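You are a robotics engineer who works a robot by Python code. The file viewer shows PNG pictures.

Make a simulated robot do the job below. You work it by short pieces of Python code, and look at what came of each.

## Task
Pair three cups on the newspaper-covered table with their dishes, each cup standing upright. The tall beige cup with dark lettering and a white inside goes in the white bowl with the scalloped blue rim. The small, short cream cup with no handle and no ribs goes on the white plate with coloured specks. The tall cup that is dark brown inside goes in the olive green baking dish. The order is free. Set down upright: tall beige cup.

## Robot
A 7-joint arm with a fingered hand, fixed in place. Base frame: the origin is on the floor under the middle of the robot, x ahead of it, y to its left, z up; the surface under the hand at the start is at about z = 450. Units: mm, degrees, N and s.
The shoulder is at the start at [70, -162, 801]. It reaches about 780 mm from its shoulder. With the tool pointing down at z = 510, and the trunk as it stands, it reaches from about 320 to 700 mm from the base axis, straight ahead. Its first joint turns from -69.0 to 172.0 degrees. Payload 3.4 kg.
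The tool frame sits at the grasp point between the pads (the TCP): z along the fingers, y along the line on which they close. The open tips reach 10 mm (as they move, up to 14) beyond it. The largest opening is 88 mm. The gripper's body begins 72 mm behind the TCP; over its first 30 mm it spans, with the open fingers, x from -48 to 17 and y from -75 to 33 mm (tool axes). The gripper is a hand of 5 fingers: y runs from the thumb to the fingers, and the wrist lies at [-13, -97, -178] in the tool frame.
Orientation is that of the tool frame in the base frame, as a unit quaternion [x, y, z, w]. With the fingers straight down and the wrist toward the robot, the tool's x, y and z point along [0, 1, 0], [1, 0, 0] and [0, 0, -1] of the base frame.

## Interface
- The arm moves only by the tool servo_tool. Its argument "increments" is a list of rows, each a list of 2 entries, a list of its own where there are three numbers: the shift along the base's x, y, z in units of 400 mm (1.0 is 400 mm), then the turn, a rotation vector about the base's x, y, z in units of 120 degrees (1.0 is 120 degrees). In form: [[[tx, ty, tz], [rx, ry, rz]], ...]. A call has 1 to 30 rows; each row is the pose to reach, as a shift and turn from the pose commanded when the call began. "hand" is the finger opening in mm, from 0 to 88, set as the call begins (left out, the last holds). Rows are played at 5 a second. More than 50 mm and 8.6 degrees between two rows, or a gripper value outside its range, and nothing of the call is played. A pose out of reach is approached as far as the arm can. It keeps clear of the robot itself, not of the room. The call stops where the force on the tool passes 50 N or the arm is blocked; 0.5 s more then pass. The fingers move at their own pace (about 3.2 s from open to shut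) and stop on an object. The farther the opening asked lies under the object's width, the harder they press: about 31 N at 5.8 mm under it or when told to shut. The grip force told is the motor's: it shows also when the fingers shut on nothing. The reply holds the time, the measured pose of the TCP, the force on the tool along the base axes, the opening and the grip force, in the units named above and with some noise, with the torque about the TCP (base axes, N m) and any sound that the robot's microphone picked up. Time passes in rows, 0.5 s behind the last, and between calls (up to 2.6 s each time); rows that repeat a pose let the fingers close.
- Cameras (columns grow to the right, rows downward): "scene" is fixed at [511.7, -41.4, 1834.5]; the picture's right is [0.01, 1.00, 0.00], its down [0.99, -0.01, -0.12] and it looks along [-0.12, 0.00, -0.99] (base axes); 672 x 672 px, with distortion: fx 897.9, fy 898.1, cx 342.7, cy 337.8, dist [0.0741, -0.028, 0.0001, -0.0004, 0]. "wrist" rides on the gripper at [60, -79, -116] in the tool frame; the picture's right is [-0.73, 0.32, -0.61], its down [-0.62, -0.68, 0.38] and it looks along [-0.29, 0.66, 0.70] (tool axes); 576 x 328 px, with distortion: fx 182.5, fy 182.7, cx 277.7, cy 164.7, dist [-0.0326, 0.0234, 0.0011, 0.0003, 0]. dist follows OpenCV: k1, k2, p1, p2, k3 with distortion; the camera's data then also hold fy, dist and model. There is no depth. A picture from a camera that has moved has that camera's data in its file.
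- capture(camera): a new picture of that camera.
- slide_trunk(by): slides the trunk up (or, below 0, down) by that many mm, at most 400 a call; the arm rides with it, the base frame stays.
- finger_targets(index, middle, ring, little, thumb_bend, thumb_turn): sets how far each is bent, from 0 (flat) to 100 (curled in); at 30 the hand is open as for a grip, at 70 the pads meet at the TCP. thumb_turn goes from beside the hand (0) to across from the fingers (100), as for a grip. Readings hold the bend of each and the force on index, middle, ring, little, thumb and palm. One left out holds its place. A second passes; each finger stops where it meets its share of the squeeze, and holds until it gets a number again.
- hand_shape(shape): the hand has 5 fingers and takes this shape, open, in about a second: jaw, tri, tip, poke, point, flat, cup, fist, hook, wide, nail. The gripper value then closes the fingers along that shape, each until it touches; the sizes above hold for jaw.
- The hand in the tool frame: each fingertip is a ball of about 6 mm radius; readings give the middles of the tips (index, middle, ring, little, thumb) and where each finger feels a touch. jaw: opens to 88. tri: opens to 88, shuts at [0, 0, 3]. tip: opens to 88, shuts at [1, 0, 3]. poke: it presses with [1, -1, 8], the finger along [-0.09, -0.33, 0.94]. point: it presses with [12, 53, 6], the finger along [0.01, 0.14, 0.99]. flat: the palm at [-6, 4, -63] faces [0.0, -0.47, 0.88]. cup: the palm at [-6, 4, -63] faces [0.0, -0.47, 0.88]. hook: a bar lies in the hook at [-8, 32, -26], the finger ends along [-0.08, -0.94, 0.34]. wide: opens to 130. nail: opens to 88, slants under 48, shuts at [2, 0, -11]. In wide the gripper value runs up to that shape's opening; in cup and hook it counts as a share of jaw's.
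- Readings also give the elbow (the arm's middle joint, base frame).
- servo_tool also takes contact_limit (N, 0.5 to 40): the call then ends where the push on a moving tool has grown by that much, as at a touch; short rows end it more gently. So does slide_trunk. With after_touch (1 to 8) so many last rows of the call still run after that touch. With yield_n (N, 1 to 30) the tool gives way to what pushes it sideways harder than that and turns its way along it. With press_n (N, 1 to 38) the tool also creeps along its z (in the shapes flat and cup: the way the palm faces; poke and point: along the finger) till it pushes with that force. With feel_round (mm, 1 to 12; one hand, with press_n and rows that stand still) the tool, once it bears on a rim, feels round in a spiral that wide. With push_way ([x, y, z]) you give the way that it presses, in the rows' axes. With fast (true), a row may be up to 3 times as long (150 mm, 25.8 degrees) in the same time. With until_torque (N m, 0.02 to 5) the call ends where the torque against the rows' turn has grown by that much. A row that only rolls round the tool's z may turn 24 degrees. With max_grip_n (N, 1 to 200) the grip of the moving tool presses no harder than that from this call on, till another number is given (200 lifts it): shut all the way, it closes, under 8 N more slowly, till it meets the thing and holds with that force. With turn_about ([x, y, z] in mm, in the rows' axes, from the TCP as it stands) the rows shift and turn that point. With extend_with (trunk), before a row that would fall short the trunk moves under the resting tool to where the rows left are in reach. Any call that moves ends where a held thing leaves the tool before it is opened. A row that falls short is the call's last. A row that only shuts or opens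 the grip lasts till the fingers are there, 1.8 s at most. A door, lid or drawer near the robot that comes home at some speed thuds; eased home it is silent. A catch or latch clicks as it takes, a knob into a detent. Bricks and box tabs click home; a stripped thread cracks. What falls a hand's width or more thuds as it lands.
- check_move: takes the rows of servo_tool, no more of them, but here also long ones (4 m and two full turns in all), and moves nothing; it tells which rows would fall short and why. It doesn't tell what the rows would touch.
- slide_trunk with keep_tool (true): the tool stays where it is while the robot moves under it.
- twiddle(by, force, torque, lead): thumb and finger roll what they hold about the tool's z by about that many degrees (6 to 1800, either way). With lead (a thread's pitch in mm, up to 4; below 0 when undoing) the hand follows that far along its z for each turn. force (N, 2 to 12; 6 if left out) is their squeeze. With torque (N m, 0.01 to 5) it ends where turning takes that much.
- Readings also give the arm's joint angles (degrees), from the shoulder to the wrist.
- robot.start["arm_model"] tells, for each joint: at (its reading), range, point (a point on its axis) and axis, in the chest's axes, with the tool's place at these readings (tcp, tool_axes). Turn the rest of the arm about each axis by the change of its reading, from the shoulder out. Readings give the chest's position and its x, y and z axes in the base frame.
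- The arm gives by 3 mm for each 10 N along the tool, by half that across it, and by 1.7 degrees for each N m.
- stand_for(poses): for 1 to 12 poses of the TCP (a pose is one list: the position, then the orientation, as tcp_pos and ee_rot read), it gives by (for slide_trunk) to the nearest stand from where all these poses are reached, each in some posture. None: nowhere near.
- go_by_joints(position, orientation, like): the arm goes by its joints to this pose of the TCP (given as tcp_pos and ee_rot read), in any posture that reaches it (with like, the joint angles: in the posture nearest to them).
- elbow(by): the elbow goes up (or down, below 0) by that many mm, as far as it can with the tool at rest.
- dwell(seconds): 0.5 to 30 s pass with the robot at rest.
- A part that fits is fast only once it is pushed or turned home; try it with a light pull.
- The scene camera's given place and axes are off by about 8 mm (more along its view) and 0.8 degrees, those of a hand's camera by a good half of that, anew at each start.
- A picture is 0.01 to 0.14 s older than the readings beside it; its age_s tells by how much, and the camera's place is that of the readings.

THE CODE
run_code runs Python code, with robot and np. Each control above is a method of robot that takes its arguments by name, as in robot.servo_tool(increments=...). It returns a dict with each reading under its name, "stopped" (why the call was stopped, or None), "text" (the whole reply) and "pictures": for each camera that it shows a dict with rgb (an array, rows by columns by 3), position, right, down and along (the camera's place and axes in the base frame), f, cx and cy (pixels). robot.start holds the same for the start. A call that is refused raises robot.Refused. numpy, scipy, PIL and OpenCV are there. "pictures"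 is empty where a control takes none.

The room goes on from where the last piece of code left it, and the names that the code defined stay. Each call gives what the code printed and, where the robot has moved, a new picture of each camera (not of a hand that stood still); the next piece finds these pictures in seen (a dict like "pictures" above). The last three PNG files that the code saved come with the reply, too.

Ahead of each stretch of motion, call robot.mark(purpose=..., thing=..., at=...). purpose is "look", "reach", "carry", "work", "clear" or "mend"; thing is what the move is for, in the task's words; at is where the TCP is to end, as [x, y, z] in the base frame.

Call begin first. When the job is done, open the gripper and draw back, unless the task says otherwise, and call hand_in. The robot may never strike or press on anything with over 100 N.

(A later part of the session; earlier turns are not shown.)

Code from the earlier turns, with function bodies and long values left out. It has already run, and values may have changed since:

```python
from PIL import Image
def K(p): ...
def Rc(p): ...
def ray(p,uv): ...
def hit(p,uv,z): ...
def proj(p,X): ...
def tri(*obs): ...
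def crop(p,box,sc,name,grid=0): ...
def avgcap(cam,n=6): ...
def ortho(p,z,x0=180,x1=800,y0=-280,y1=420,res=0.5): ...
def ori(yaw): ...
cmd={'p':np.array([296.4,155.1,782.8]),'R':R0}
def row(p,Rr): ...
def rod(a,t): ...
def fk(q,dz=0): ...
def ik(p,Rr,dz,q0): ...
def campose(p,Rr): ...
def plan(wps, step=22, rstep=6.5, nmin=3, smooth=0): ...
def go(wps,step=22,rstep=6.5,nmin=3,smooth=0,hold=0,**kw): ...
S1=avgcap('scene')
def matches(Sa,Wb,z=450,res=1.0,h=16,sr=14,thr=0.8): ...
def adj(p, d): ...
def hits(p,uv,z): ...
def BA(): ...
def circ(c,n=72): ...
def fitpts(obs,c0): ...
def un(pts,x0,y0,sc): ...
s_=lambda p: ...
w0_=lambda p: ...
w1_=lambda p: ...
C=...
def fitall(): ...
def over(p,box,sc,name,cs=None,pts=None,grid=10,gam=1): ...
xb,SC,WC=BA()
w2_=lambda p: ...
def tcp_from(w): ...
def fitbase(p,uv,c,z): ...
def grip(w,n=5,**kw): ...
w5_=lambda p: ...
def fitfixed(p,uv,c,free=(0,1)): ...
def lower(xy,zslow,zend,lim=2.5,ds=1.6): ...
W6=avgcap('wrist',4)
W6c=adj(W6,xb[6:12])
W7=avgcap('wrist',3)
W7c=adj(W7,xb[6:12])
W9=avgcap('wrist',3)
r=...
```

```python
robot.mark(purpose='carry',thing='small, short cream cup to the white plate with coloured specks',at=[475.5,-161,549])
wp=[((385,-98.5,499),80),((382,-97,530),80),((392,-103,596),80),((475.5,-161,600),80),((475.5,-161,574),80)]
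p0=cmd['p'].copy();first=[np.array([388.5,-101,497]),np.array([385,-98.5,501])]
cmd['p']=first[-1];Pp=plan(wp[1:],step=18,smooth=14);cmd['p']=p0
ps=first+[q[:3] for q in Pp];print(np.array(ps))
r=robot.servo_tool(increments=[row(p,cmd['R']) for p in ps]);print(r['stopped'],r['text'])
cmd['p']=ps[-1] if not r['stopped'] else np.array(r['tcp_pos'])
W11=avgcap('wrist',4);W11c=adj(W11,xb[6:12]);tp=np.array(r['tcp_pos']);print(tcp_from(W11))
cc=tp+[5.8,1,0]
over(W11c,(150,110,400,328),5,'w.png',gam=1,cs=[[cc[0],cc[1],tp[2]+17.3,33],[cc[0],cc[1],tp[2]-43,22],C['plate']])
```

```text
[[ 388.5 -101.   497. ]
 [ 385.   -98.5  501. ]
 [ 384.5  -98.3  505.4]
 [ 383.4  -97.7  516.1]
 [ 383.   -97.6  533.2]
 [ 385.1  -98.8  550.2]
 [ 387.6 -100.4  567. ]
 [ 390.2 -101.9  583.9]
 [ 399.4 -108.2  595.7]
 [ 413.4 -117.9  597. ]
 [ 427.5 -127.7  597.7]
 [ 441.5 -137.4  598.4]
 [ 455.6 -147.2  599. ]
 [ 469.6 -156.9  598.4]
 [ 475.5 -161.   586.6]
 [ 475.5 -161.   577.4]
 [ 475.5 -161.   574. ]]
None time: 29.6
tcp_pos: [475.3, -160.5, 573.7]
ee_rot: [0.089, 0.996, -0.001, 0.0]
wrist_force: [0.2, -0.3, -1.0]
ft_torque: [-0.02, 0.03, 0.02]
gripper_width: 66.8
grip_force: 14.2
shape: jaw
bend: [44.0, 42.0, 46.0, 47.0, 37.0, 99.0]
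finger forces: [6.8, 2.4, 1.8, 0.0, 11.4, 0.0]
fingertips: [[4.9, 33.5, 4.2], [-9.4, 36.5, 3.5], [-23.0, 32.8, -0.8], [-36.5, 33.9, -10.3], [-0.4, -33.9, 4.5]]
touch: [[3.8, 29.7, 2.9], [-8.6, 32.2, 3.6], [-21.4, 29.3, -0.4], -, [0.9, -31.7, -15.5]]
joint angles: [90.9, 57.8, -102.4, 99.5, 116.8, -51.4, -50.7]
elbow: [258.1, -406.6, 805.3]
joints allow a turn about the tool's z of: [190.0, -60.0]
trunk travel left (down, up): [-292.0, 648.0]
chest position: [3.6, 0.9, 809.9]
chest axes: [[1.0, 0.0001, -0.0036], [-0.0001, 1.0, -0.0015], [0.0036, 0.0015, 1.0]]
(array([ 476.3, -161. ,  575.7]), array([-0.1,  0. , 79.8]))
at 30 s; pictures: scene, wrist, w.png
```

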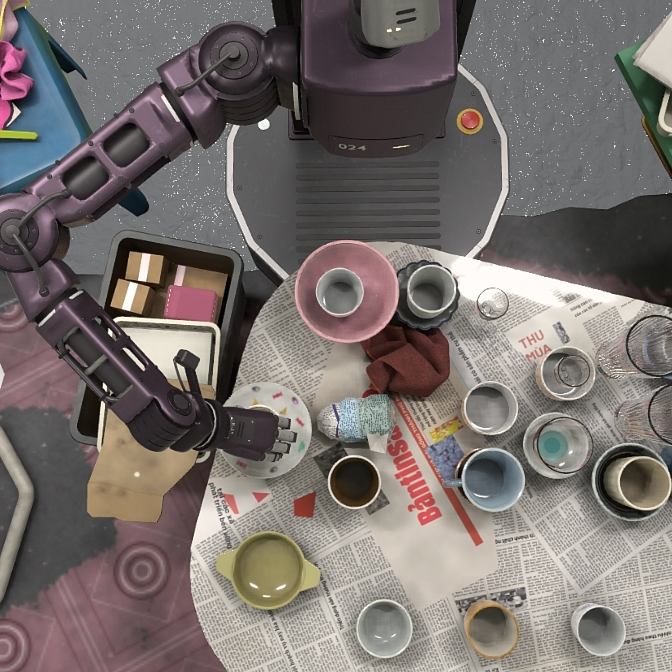

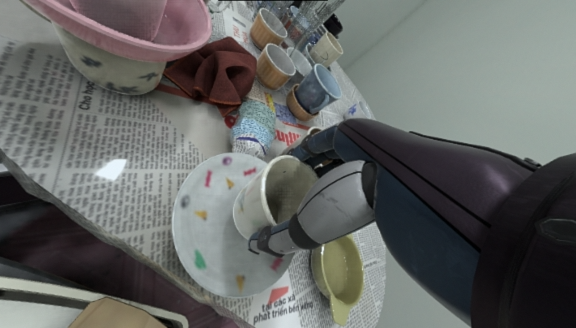

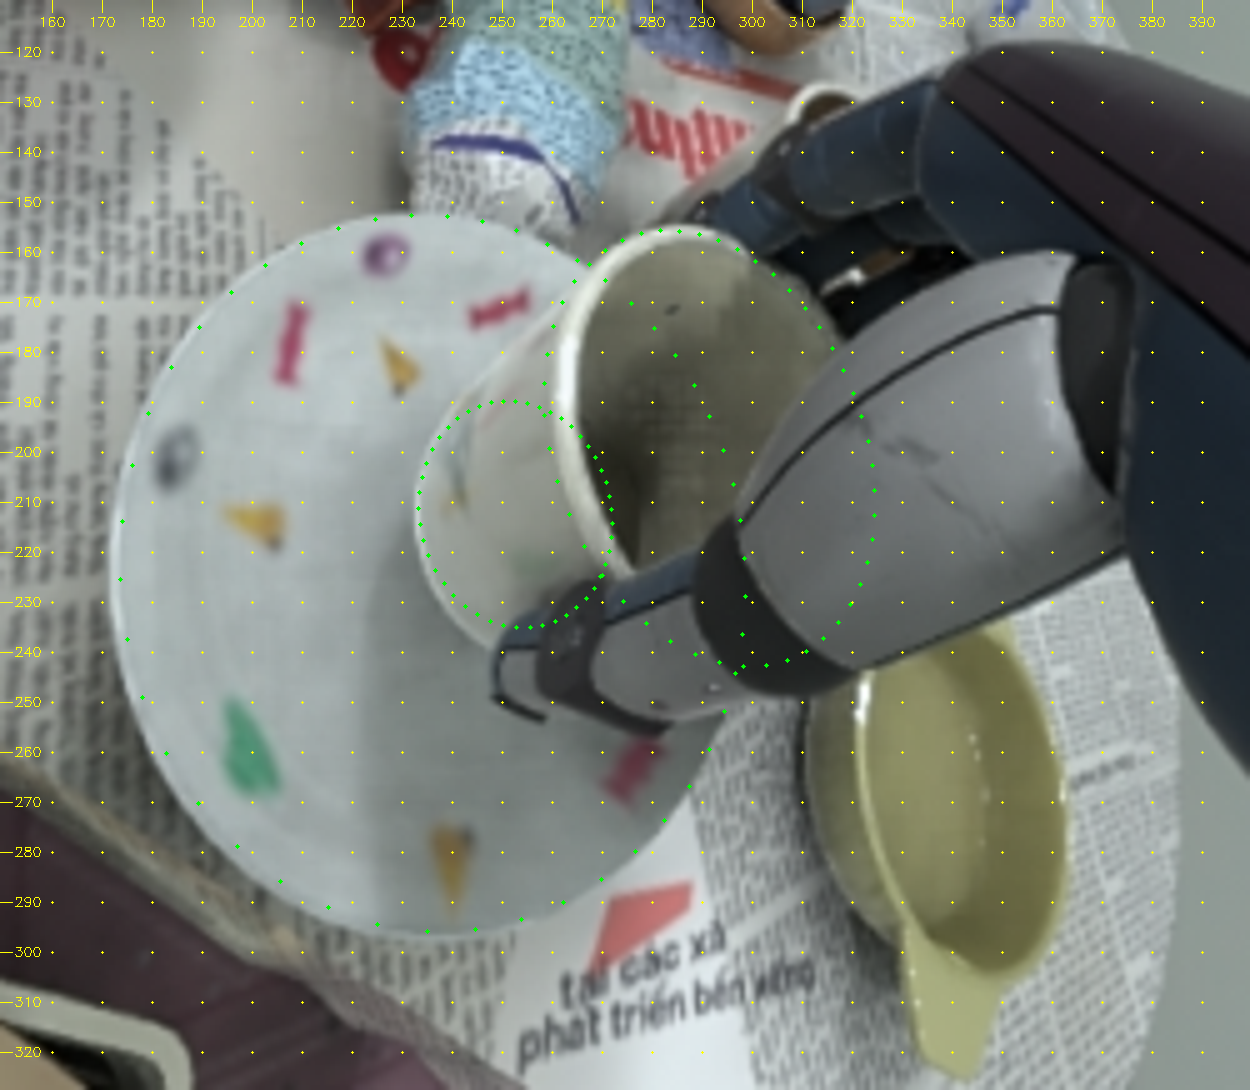

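```python
r=lower((475,-161),555,538,lim=2.5,ds=1.4)
W12=avgcap('wrist',4);W12c=adj(W12,xb[6:12]);tp=np.array(r['tcp_pos']);print(tcp_from(W12))
cc=tp+[5.8,1,0]
over(W12c,(150,110,400,328),4,'w.png',gam=1,cs=[[cc[0],cc[1],tp[2]+17.3,33],[cc[0],cc[1],tp[2]-43,22],C['plate'],C['olive']])
```

```text
stopped in row 10: the force on the tool changed by as much as was asked; the commanded pose now lies on the row's line, as far along as the tool got
time: 32.1
tcp_pos: [472.9, -159.8, 550.8]
ee_rot: [0.089, 0.996, -0.001, 0.0]
wrist_force: [0.0, 0.5, -0.3]
ft_torque: [0.02, 0.03, 0.03]
gripper_width: 66.3
grip_force: 13.9
shape: jaw
bend: [45.0, 42.0, 46.0, 47.0, 38.0, 99.0]
finger forces: [6.6, 2.2, 2.5, 0.1, 11.6, 0.0]
fingertips: [[5.0, 32.9, 4.1], [-9.4, 36.5, 3.5], [-23.0, 32.8, -0.8], [-36.5, 33.9, -10.3], [-0.4, -33.9, 4.5]]
touch: [[4.6, 29.2, 3.8], [-8.7, 32.0, 3.2], [-21.3, 29.5, -0.7], -, [0.3, -31.0, -15.9]]
joint angles: [87.5, 57.4, -102.4, 98.8, 115.6, -49.0, -52.2]
elbow: [262.2, -409.4, 795.1]
joints allow a turn about the tool's z of: [190.0, -70.0]
trunk travel left (down, up): [-294.0, 646.0]
chest position: [3.6, 0.9, 809.9]
chest axes: [[1.0, 0.0001, -0.0035], [-0.0001, 1.0, -0.0015], [0.0035, 0.0015, 1.0]]
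stopped in row 10: the force on the tool changed by as much as was asked; the commanded pose now lies on the row's line, as far along as the tool got
(array([ 475. , -160.3,  551.2]), array([-0. ,  0.2, 79.9]))
at 32 s; pictures: scene, wrist, w.png
```

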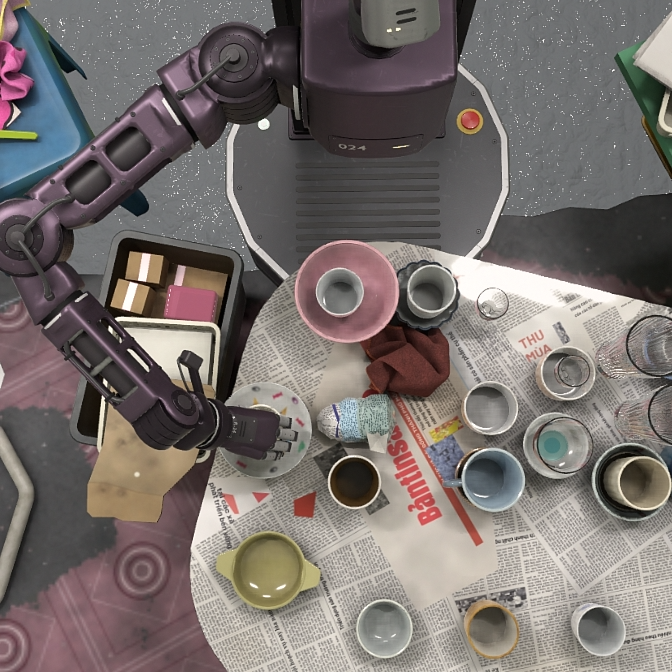

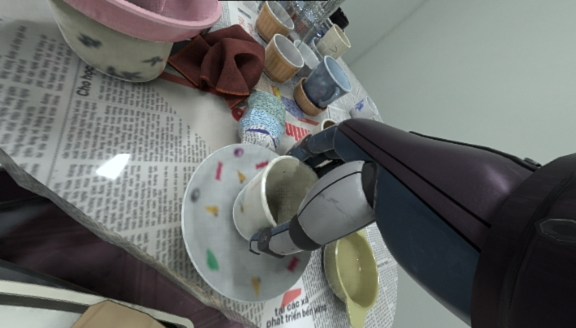

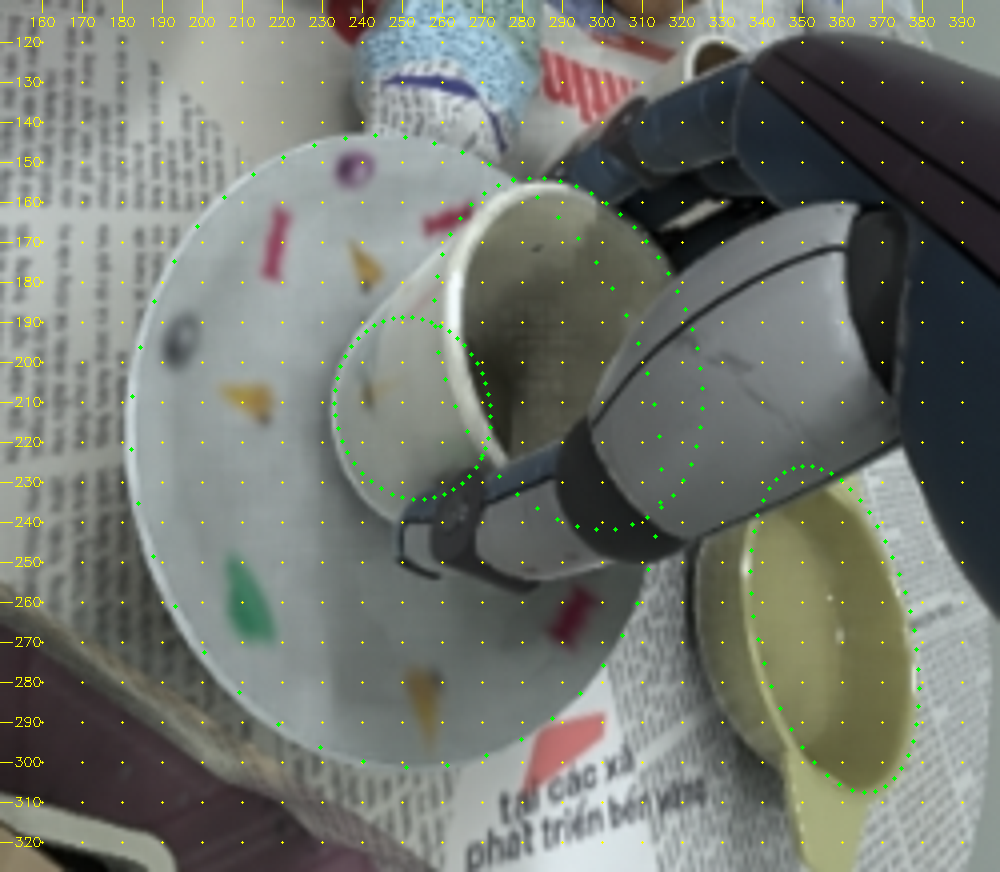

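```python
cmd['p']=np.array([475,-161,551.])
robot.mark(purpose='clear',thing='small, short cream cup',at=[476,-160,605])
r=robot.hand_shape(shape='wide');print(r['text'])
if r['gripper_width']>95 and max(r['finger forces'])<.6:
    robot.mark(purpose='reach',thing='tall cup that is dark brown inside',at=[550.5,-29.5,527])
    r=go([((476,-160,606),80),((550.5,-29.5,615),72),((550.5,-29.5,585),72)],step=22,smooth=14,hand=102)
    S13=avgcap('scene');W13=avgcap('wrist');W13c=adj(W13,xb[6:12]);print(tcp_from(W13))
    over(W13c,(100,100,400,328),4,'w.png',gam=.9,cs=[C['brown'],[*C['brown'][:2],453,29],C['olive'],C['plate']])
    over(SC|{'rgb':S13['rgb']},(190,350,450,630),4,'s.png')
```

```text
time: 33.0
tcp_pos: [475.3, -160.3, 550.0]
ee_rot: [0.089, 0.996, -0.001, 0.0]
wrist_force: [0.0, 0.2, 0.3]
ft_torque: [-0.04, -0.02, 0.01]
gripper_width: 127.2
grip_force: 0.0
shape: wide
bend: [14.0, 18.0, 16.0, 6.0, 0.0, 100.0]
finger forces: [0.0, 0.1, 0.0, 0.0, 0.0, 0.1]
fingertips: [[5.0, 68.4, -10.8], [-9.0, 67.0, -8.1], [-23.1, 68.1, -10.9], [-35.8, 62.4, -27.1], [1.4, -68.7, -10.2]]
joint angles: [87.5, 57.3, -102.4, 98.6, 115.6, -49.0, -52.2]
elbow: [257.8, -408.8, 791.1]
trunk travel left (down, up): [-294.0, 646.0]
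chest position: [3.6, 0.9, 809.9]
chest axes: [[1.0, 0.0001, -0.0035], [-0.0001, 1.0, -0.0015], [0.0035, 0.0015, 1.0]]
13 rows
time: 36.0
tcp_pos: [550.4, -28.5, 584.4]
ee_rot: [0.155, 0.988, 0.002, 0.0]
wrist_force: [0.5, -0.1, -0.3]
ft_torque: [0.01, 0.0, 0.0]
gripper_width: 102.6
grip_force: 0.0
shape: wide
bend: [26.0, 26.0, 24.0, 20.0, 2.0, 99.0]
finger forces: [0.0, 0.1, 0.0, 0.1, 0.0, 0.1]
fingertips: [[4.6, 56.2, -1.8], [-9.3, 56.5, -1.1], [-23.3, 57.5, -3.9], [-36.0, 53.4, -20.0], [-0.2, -57.2, -3.0]]
joint angles: [92.6, 32.9, -103.1, 83.9, 111.7, -44.8, -30.9]
elbow: [341.5, -304.7, 815.9]
joints allow a turn about the tool's z of: [20.0, -50.0]
trunk travel left (down, up): [-294.0, 646.0]
chest position: [2.3, 2.3, 808.5]
chest axes: [[1.0, 0.0001, -0.0038], [-0.0001, 1.0, -0.002], [0.0038, 0.002, 1.0]]
(array([551.4, -28.7, 585.8]), array([-0.1, -0.2, 72.2]))
at 36 s; pictures: scene, wrist, w.png, s.png
```

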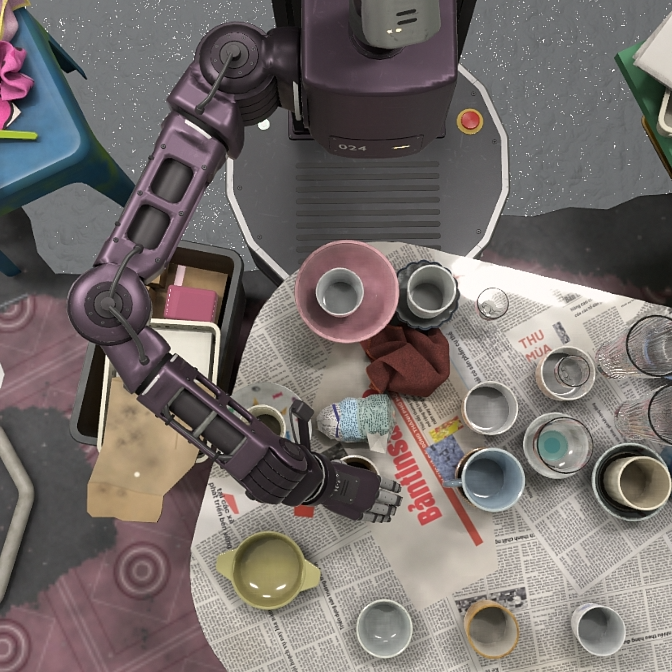

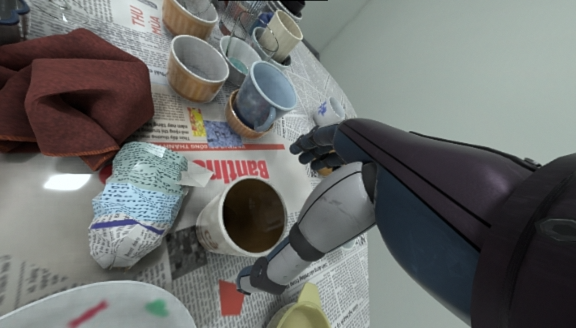

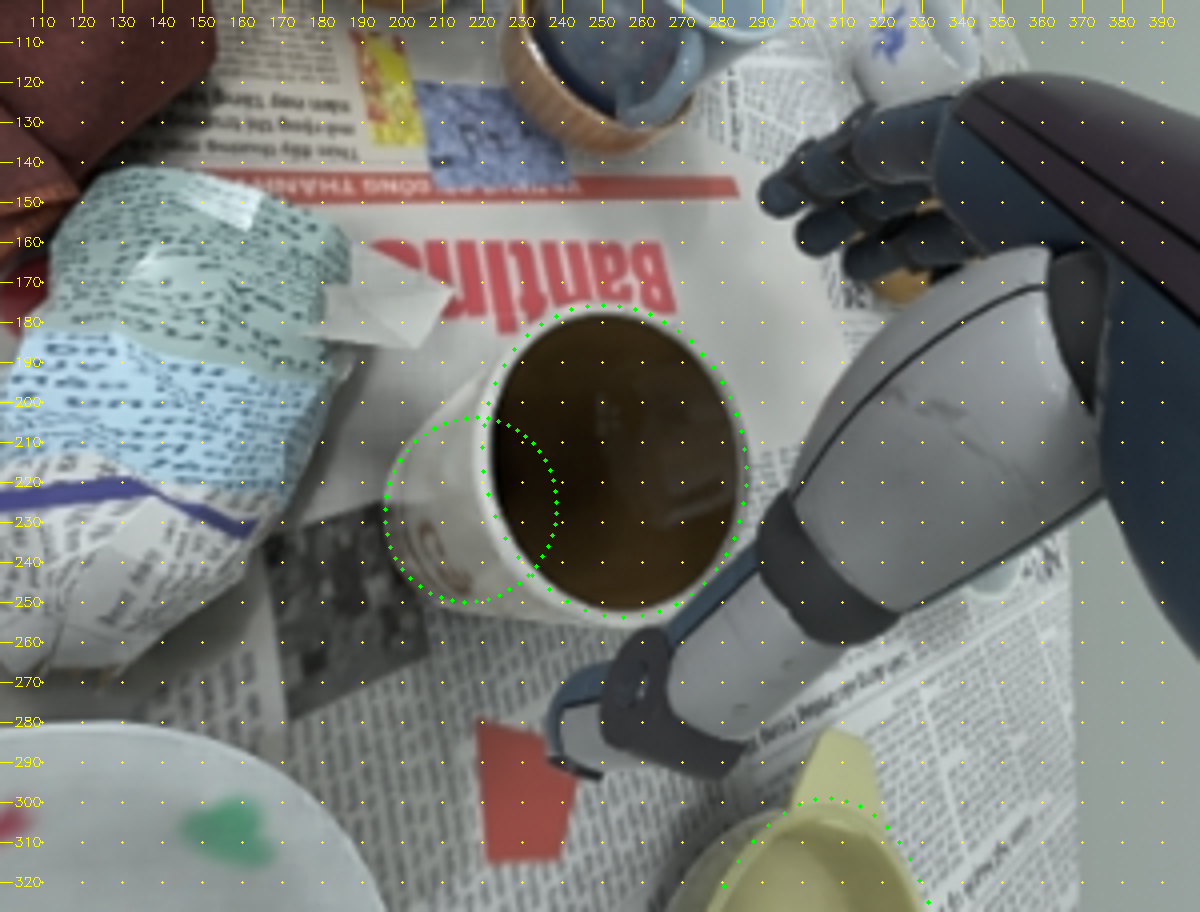

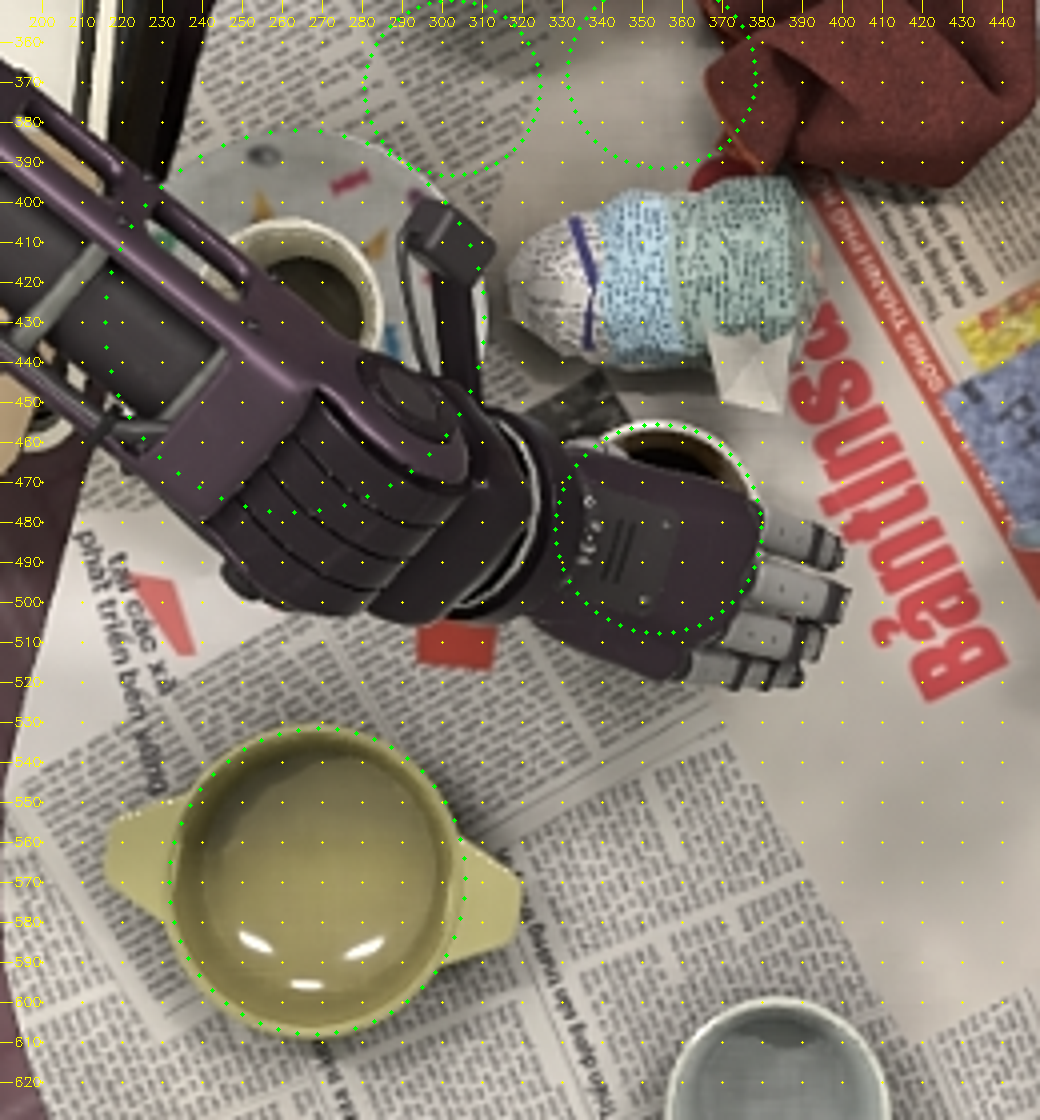

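```python
r=go([((550.5,-28.5,529),72)],step=15,hand=98)
if not r['stopped'] and max(r['finger forces'])<1 and np.linalg.norm(r['wrist_force'])<2.5:
    r=grip(58,1,max_grip_n=16)
    W14=avgcap('wrist',3);W14c=adj(W14,xb[6:12])
    over(W14c,(170,110,400,328),4,'w.png',gam=.9,cs=[C['brown'],[*C['brown'][:2],453,29]])
    wp=[((552,-30,592),72),((677,-151,598),55),((677,-151,530),55)]
    print(robot.check_move(increments=[row(q[:3],ori(q[3])) for q in plan(wp,step=18,smooth=14)])['text'])
```

```text
6 rows
time: 37.7
tcp_pos: [551.0, -28.1, 529.2]
ee_rot: [0.156, 0.988, 0.0, -0.001]
wrist_force: [0.3, 0.8, -0.3]
ft_torque: [-0.04, 0.01, 0.02]
gripper_width: 98.2
grip_force: 0.0
shape: wide
bend: [28.0, 27.0, 26.0, 22.0, 15.0, 97.0]
finger forces: [0.0, 0.0, 0.0, 0.0, 0.0, 0.0]
fingertips: [[5.2, 54.8, -1.5], [-7.9, 54.7, 1.4], [-22.7, 55.8, -2.7], [-36.1, 53.0, -20.2], [-0.4, -56.5, -1.4]]
joint angles: [85.5, 31.3, -103.1, 80.5, 109.0, -40.9, -33.8]
elbow: [348.8, -296.9, 777.5]
joints allow a turn about the tool's z of: [10.0, -50.0]
trunk travel left (down, up): [-294.0, 646.0]
chest position: [2.3, 2.3, 808.5]
chest axes: [[1.0, 0.0001, -0.0038], [-0.0001, 1.0, -0.002], [0.0038, 0.002, 1.0]]
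time: 39.4
tcp_pos: [550.9, -28.2, 529.5]
ee_rot: [0.156, 0.988, 0.0, -0.001]
wrist_force: [-0.3, 0.4, 1.4]
mean force: [-0.17, -0.07, 0.11]
ft_torque: [-0.07, 0.02, 0.02]
gripper_width: 75.3
grip_force: 16.0
shape: wide
bend: [44.0, 42.0, 45.0, 51.0, 35.0, 98.0]
finger forces: [12.3, 6.8, 1.9, 0.0, 20.8, 0.1]
fingertips: [[5.3, 34.7, 2.9], [-10.0, 36.9, 2.9], [-22.0, 32.7, 0.0], [-35.9, 29.3, -9.8], [0.6, -46.2, 3.4]]
touch: [[4.9, 31.7, 3.2], [-10.2, 32.9, 3.3], [-22.2, 30.1, -0.2], -, [0.1, -39.1, -16.3]]
joint angles: [85.5, 31.3, -103.1, 80.6, 109.0, -40.9, -33.8]
elbow: [346.3, -299.1, 779.6]
joints allow a turn about the tool's z of: [10.0, -50.0]
trunk travel left (down, up): [-294.0, 646.0]
chest position: [2.2, 2.3, 808.5]
chest axes: [[1.0, 0.0, -0.0037], [0.0, 1.0, -0.002], [0.0037, 0.002, 1.0]]
would fall short: row 19 (row 19: the arm is stretched; short by 4.0 mm and 0.0 degrees; the last pose is in reach with the trunk moved by -50.0 mm; with extend_with the robot looks for a place from which the rows are in reach)
fingertips at the last pose, as now bent (base frame): [[692.0, -119.0, 526.0], [706.0, -126.0, 526.0], [714.0, -137.0, 529.0], [723.0, -148.0, 539.0], [649.0, -188.0, 527.0]]
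at 39 s; pictures: scene, wrist, w.png
```

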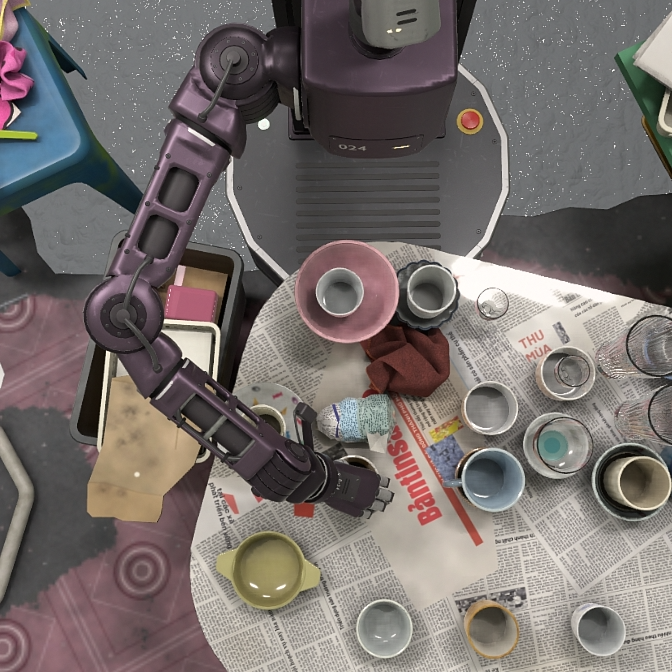

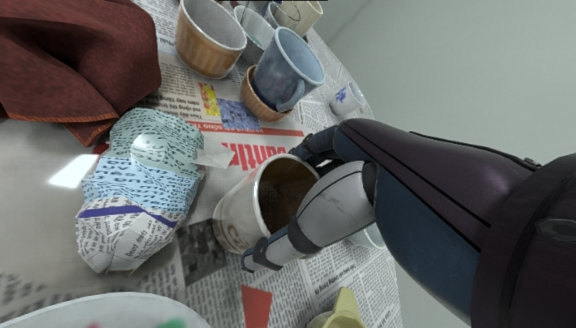

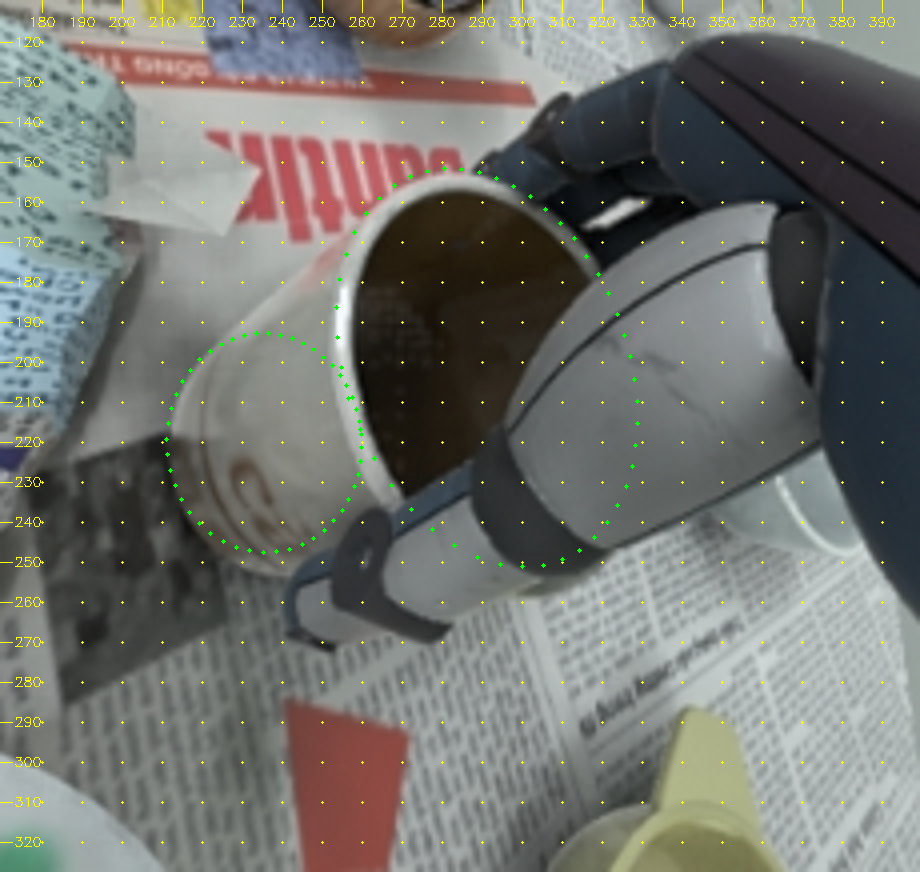

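```python
wp=[((552,-30,596),72),((680.5,-149,602),30),((680.5,-149,578),30)]
Pp=plan(wp,step=17,smooth=14)
ck=robot.check_move(increments=[row(q[:3],ori(q[3])) for q in Pp]+[row((680.5,-149,525),ori(30))])['text'];print(ck)
if ck.startswith('every'):
    robot.mark(purpose='carry',thing='tall cup that is dark brown inside to the olive green baking dish',at=[680.5,-149,535])
    r=go(wp,step=17,smooth=14)
    W15=avgcap('wrist',4);W15c=adj(W15,xb[6:12]);tp=np.array(r['tcp_pos']);print(tcp_from(W15))
    cc=tp+ori(30).apply([-5.5,-1.5,0]);print(cc)
    over(W15c,(150,110,380,310),5,'w.png',gam=.9,cs=[[cc[0],cc[1],tp[2]+18.3,36.3],[cc[0],cc[1],tp[2]-76.5,29],C['olive']])
```

```text
every row is in reach
fingertips at the last pose, as now bent (base frame): [[708.0, -127.0, 521.0], [717.0, -139.0, 521.0], [720.0, -152.0, 524.0], [723.0, -165.0, 534.0], [640.0, -171.0, 522.0]]
18 rows
time: 43.5
tcp_pos: [680.1, -150.9, 577.2]
ee_rot: [0.5, 0.866, 0.0, 0.001]
wrist_force: [0.0, 0.3, -1.3]
ft_torque: [0.01, 0.02, -0.02]
gripper_width: 75.5
grip_force: 16.5
shape: wide
bend: [43.0, 42.0, 45.0, 51.0, 33.0, 98.0]
finger forces: [12.1, 6.8, 2.1, 0.1, 19.8, 0.1]
fingertips: [[5.3, 34.7, 2.9], [-10.0, 37.4, 4.2], [-22.4, 33.2, -0.9], [-35.9, 29.3, -9.8], [0.0, -46.7, 1.5]]
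touch: [[5.3, 32.0, 3.0], [-10.1, 33.8, 3.3], [-20.5, 30.4, 0.3], -, [0.0, -38.2, -16.1]]
joint angles: [91.8, 28.8, -107.9, 53.8, 107.6, -40.3, -10.0]
elbow: [354.8, -287.5, 811.0]
joints allow a turn about the tool's z of: [90.0, -20.0]
trunk travel left (down, up): [-294.0, 646.0]
chest position: [4.7, 1.5, 809.8]
chest axes: [[1.0, 0.0001, -0.0043], [-0.0001, 1.0, -0.0019], [0.0043, 0.0019, 1.0]]
(array([ 683. , -150.5,  576.9]), array([-0. , -0.1, 29.9]))
[ 681.6 -156.4  577.2]
at 43 s; pictures: scene, wrist, w.png
```

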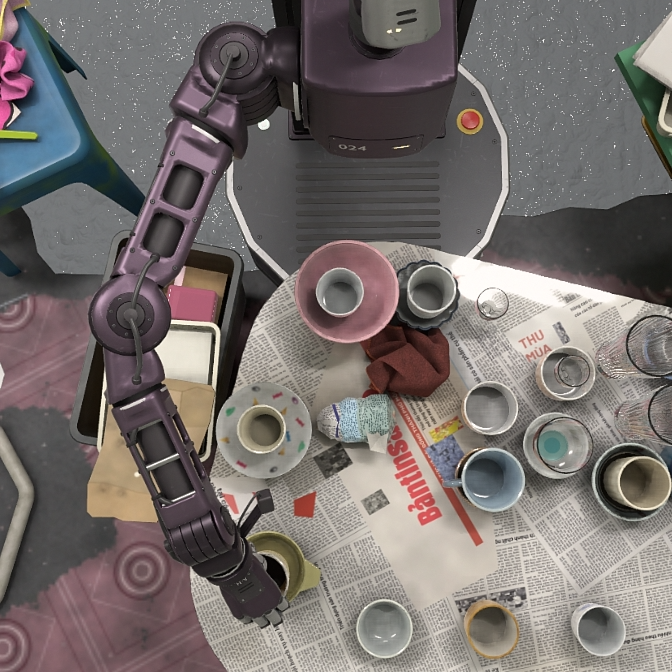

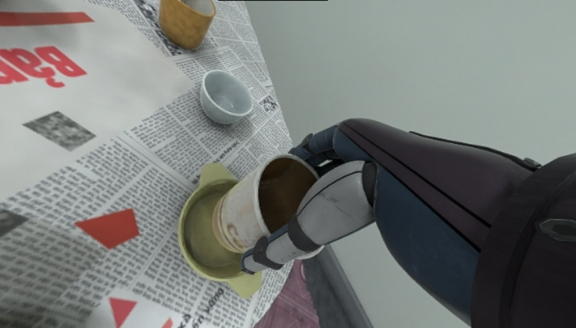

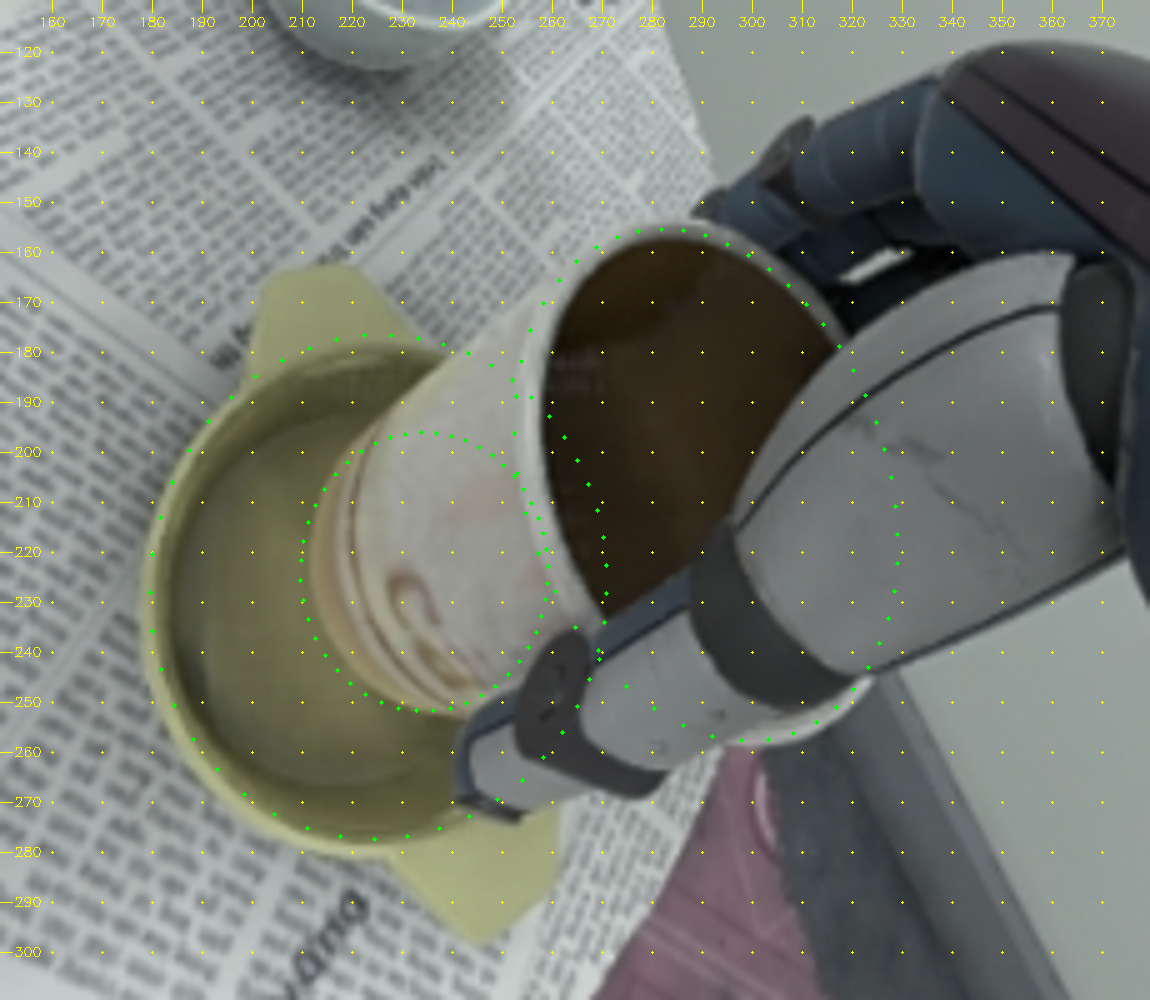

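```python
r=lower((679,-149.5),542,524,lim=2.5,ds=1.4)
W16=avgcap('wrist',3);W16c=adj(W16,xb[6:12]);tp=np.array(r['tcp_pos']);print(tcp_from(W16))
cc=tp+ori(30).apply([-5.5,-1.5,0]);print(cc)
over(W16c,(150,110,380,310),4,'w.png',gam=.9,cs=[[cc[0],cc[1],tp[2]+18.3,36.3],[cc[0],cc[1],tp[2]-76.5,29],C['olive']])
```

```text
stopped in row 14: the force on the tool changed by as much as was asked; the commanded pose now lies on the row's line, as far along as the tool got
time: 46.8
tcp_pos: [677.9, -149.9, 535.9]
ee_rot: [0.499, 0.867, -0.001, 0.002]
wrist_force: [-0.1, 0.5, 0.1]
ft_torque: [-0.01, 0.0, 0.03]
gripper_width: 76.1
grip_force: 16.2
shape: wide
bend: [43.0, 42.0, 45.0, 51.0, 33.0, 98.0]
finger forces: [12.3, 6.3, 1.8, 0.0, 19.3, 0.0]
fingertips: [[5.3, 34.7, 2.9], [-8.9, 37.3, 3.9], [-22.4, 33.2, -0.9], [-35.9, 29.3, -9.8], [-0.1, -46.1, 2.7]]
touch: [[4.8, 31.8, 3.2], [-9.5, 33.8, 2.7], [-20.7, 30.1, 0.7], -, [-0.1, -37.7, -15.9]]
joint angles: [86.6, 28.0, -106.7, 51.9, 106.1, -36.9, -11.3]
elbow: [354.5, -282.7, 783.4]
joints allow a turn about the tool's z of: [0.0, -20.0]
trunk travel left (down, up): [-294.0, 646.0]
chest position: [4.5, 1.4, 809.8]
chest axes: [[1.0, 0.0, -0.0041], [-0.0001, 1.0, -0.0019], [0.0041, 0.0019, 1.0]]
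stopped in row 14: the force on the tool changed by as much as was asked; the commanded pose now lies on the row's line, as far along as the tool got
(array([ 680.3, -148.9,  538.2]), array([-0.1, -0.1, 30.1]))
[ 679.4 -155.4  535.9]
at 47 s; pictures: scene, wrist, w.png
```

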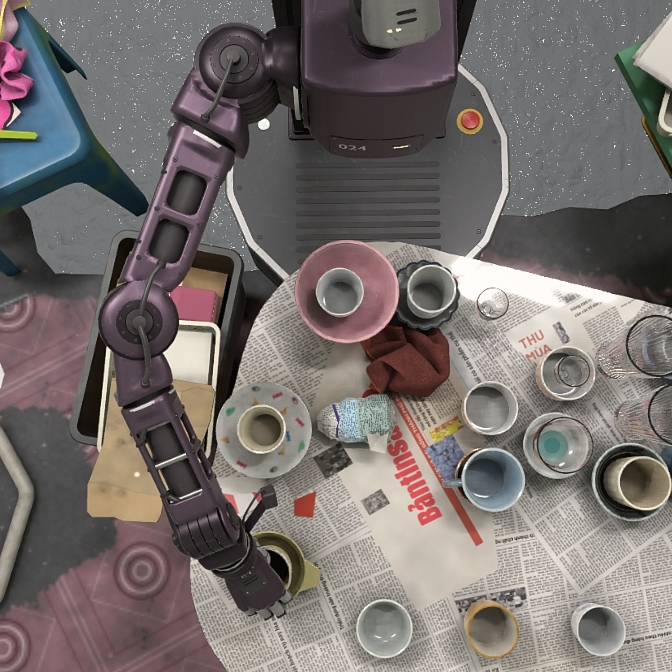

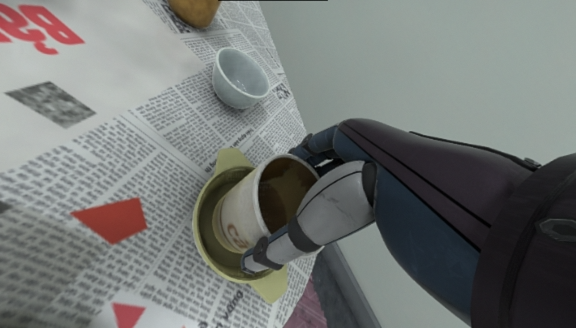

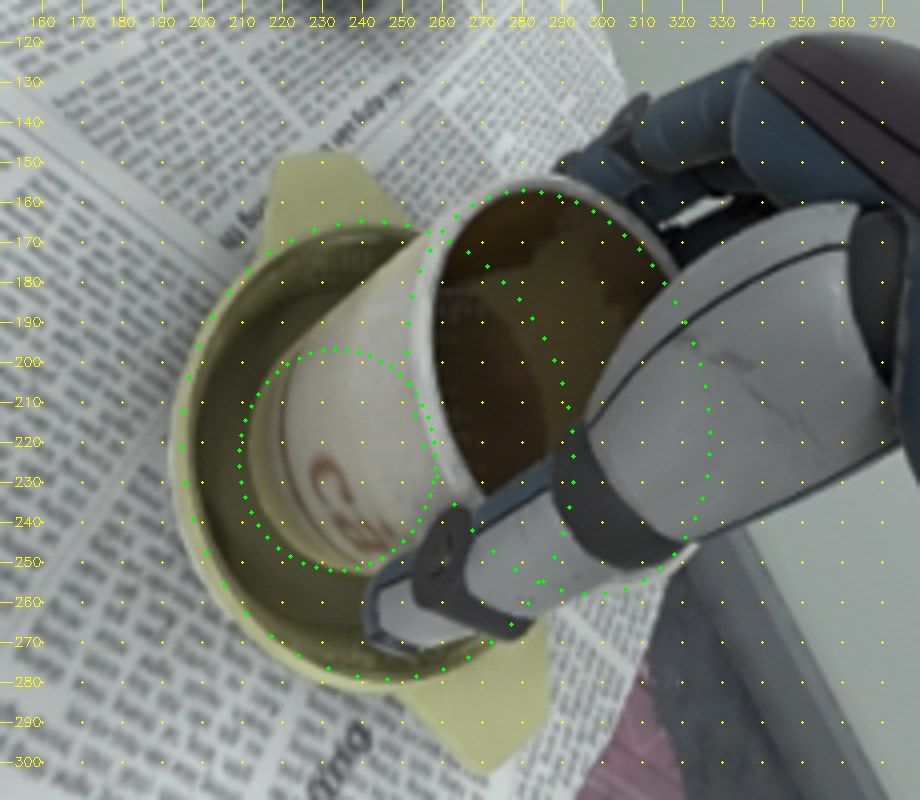

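```python
cmd['p']=np.array([679,-149.5,536.5])
robot.mark(purpose='clear',thing='tall cup that is dark brown inside',at=[620,-250,700])
r=robot.servo_tool(increments=[[[0,0,0],[0,0,0]]],hand=106);print(r['time'],r['gripper_width'],r['finger forces'])
if r['gripper_width']>95 and max(r['finger forces'])<.6:
    r=go([((679,-149.5,620),30),((620,-250,700),30)],step=24,smooth=20)
    SF=avgcap('scene');WF=avgcap('wrist')
    a=S1['rgb'][220:672,180:672];b=SF['rgb'][220:672,180:672]
    Image.fromarray(np.hstack([a,b])).resize((1968,904),Image.LANCZOS).save('cmp.png')
    over(SC|{'rgb':SF['rgb']},(200,230,480,630),3,'s.png',cs=[C[k] for k in('pink','bowl','plate','olive','pinkcup')],grid=0)
    crop(WF,(0,0,400,328),4,'w.png')
```

```text
48.3 105.9 [0.0, 0.0, 0.0, 0.0, 0.0, 0.0]
12 rows
time: 51.1
tcp_pos: [619.0, -249.8, 700.8]
ee_rot: [0.499, 0.867, 0.001, 0.002]
wrist_force: [0.3, -0.1, -0.9]
ft_torque: [0.0, 0.03, 0.0]
gripper_width: 105.9
grip_force: 0.0
shape: wide
bend: [24.0, 24.0, 23.0, 17.0, 0.0, 100.0]
finger forces: [0.0, 0.1, 0.0, 0.1, 0.1, 0.0]
fingertips: [[4.4, 59.2, -2.3], [-9.2, 58.7, -2.5], [-23.6, 59.0, -5.0], [-36.0, 55.9, -22.4], [0.0, -58.7, -2.9]]
joint angles: [106.2, 49.4, -103.8, 71.8, 106.7, -55.1, -10.7]
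elbow: [284.6, -379.7, 865.0]
joints allow a turn about the tool's z of: [110.0, -40.0]
trunk travel left (down, up): [-294.0, 646.0]
chest position: [2.9, 1.4, 807.5]
chest axes: [[1.0, 0.0001, -0.0035], [-0.0001, 1.0, -0.0015], [0.0035, 0.0015, 1.0]]
at 51 s; pictures: scene, wrist, cmp.png, s.png, w.png
```

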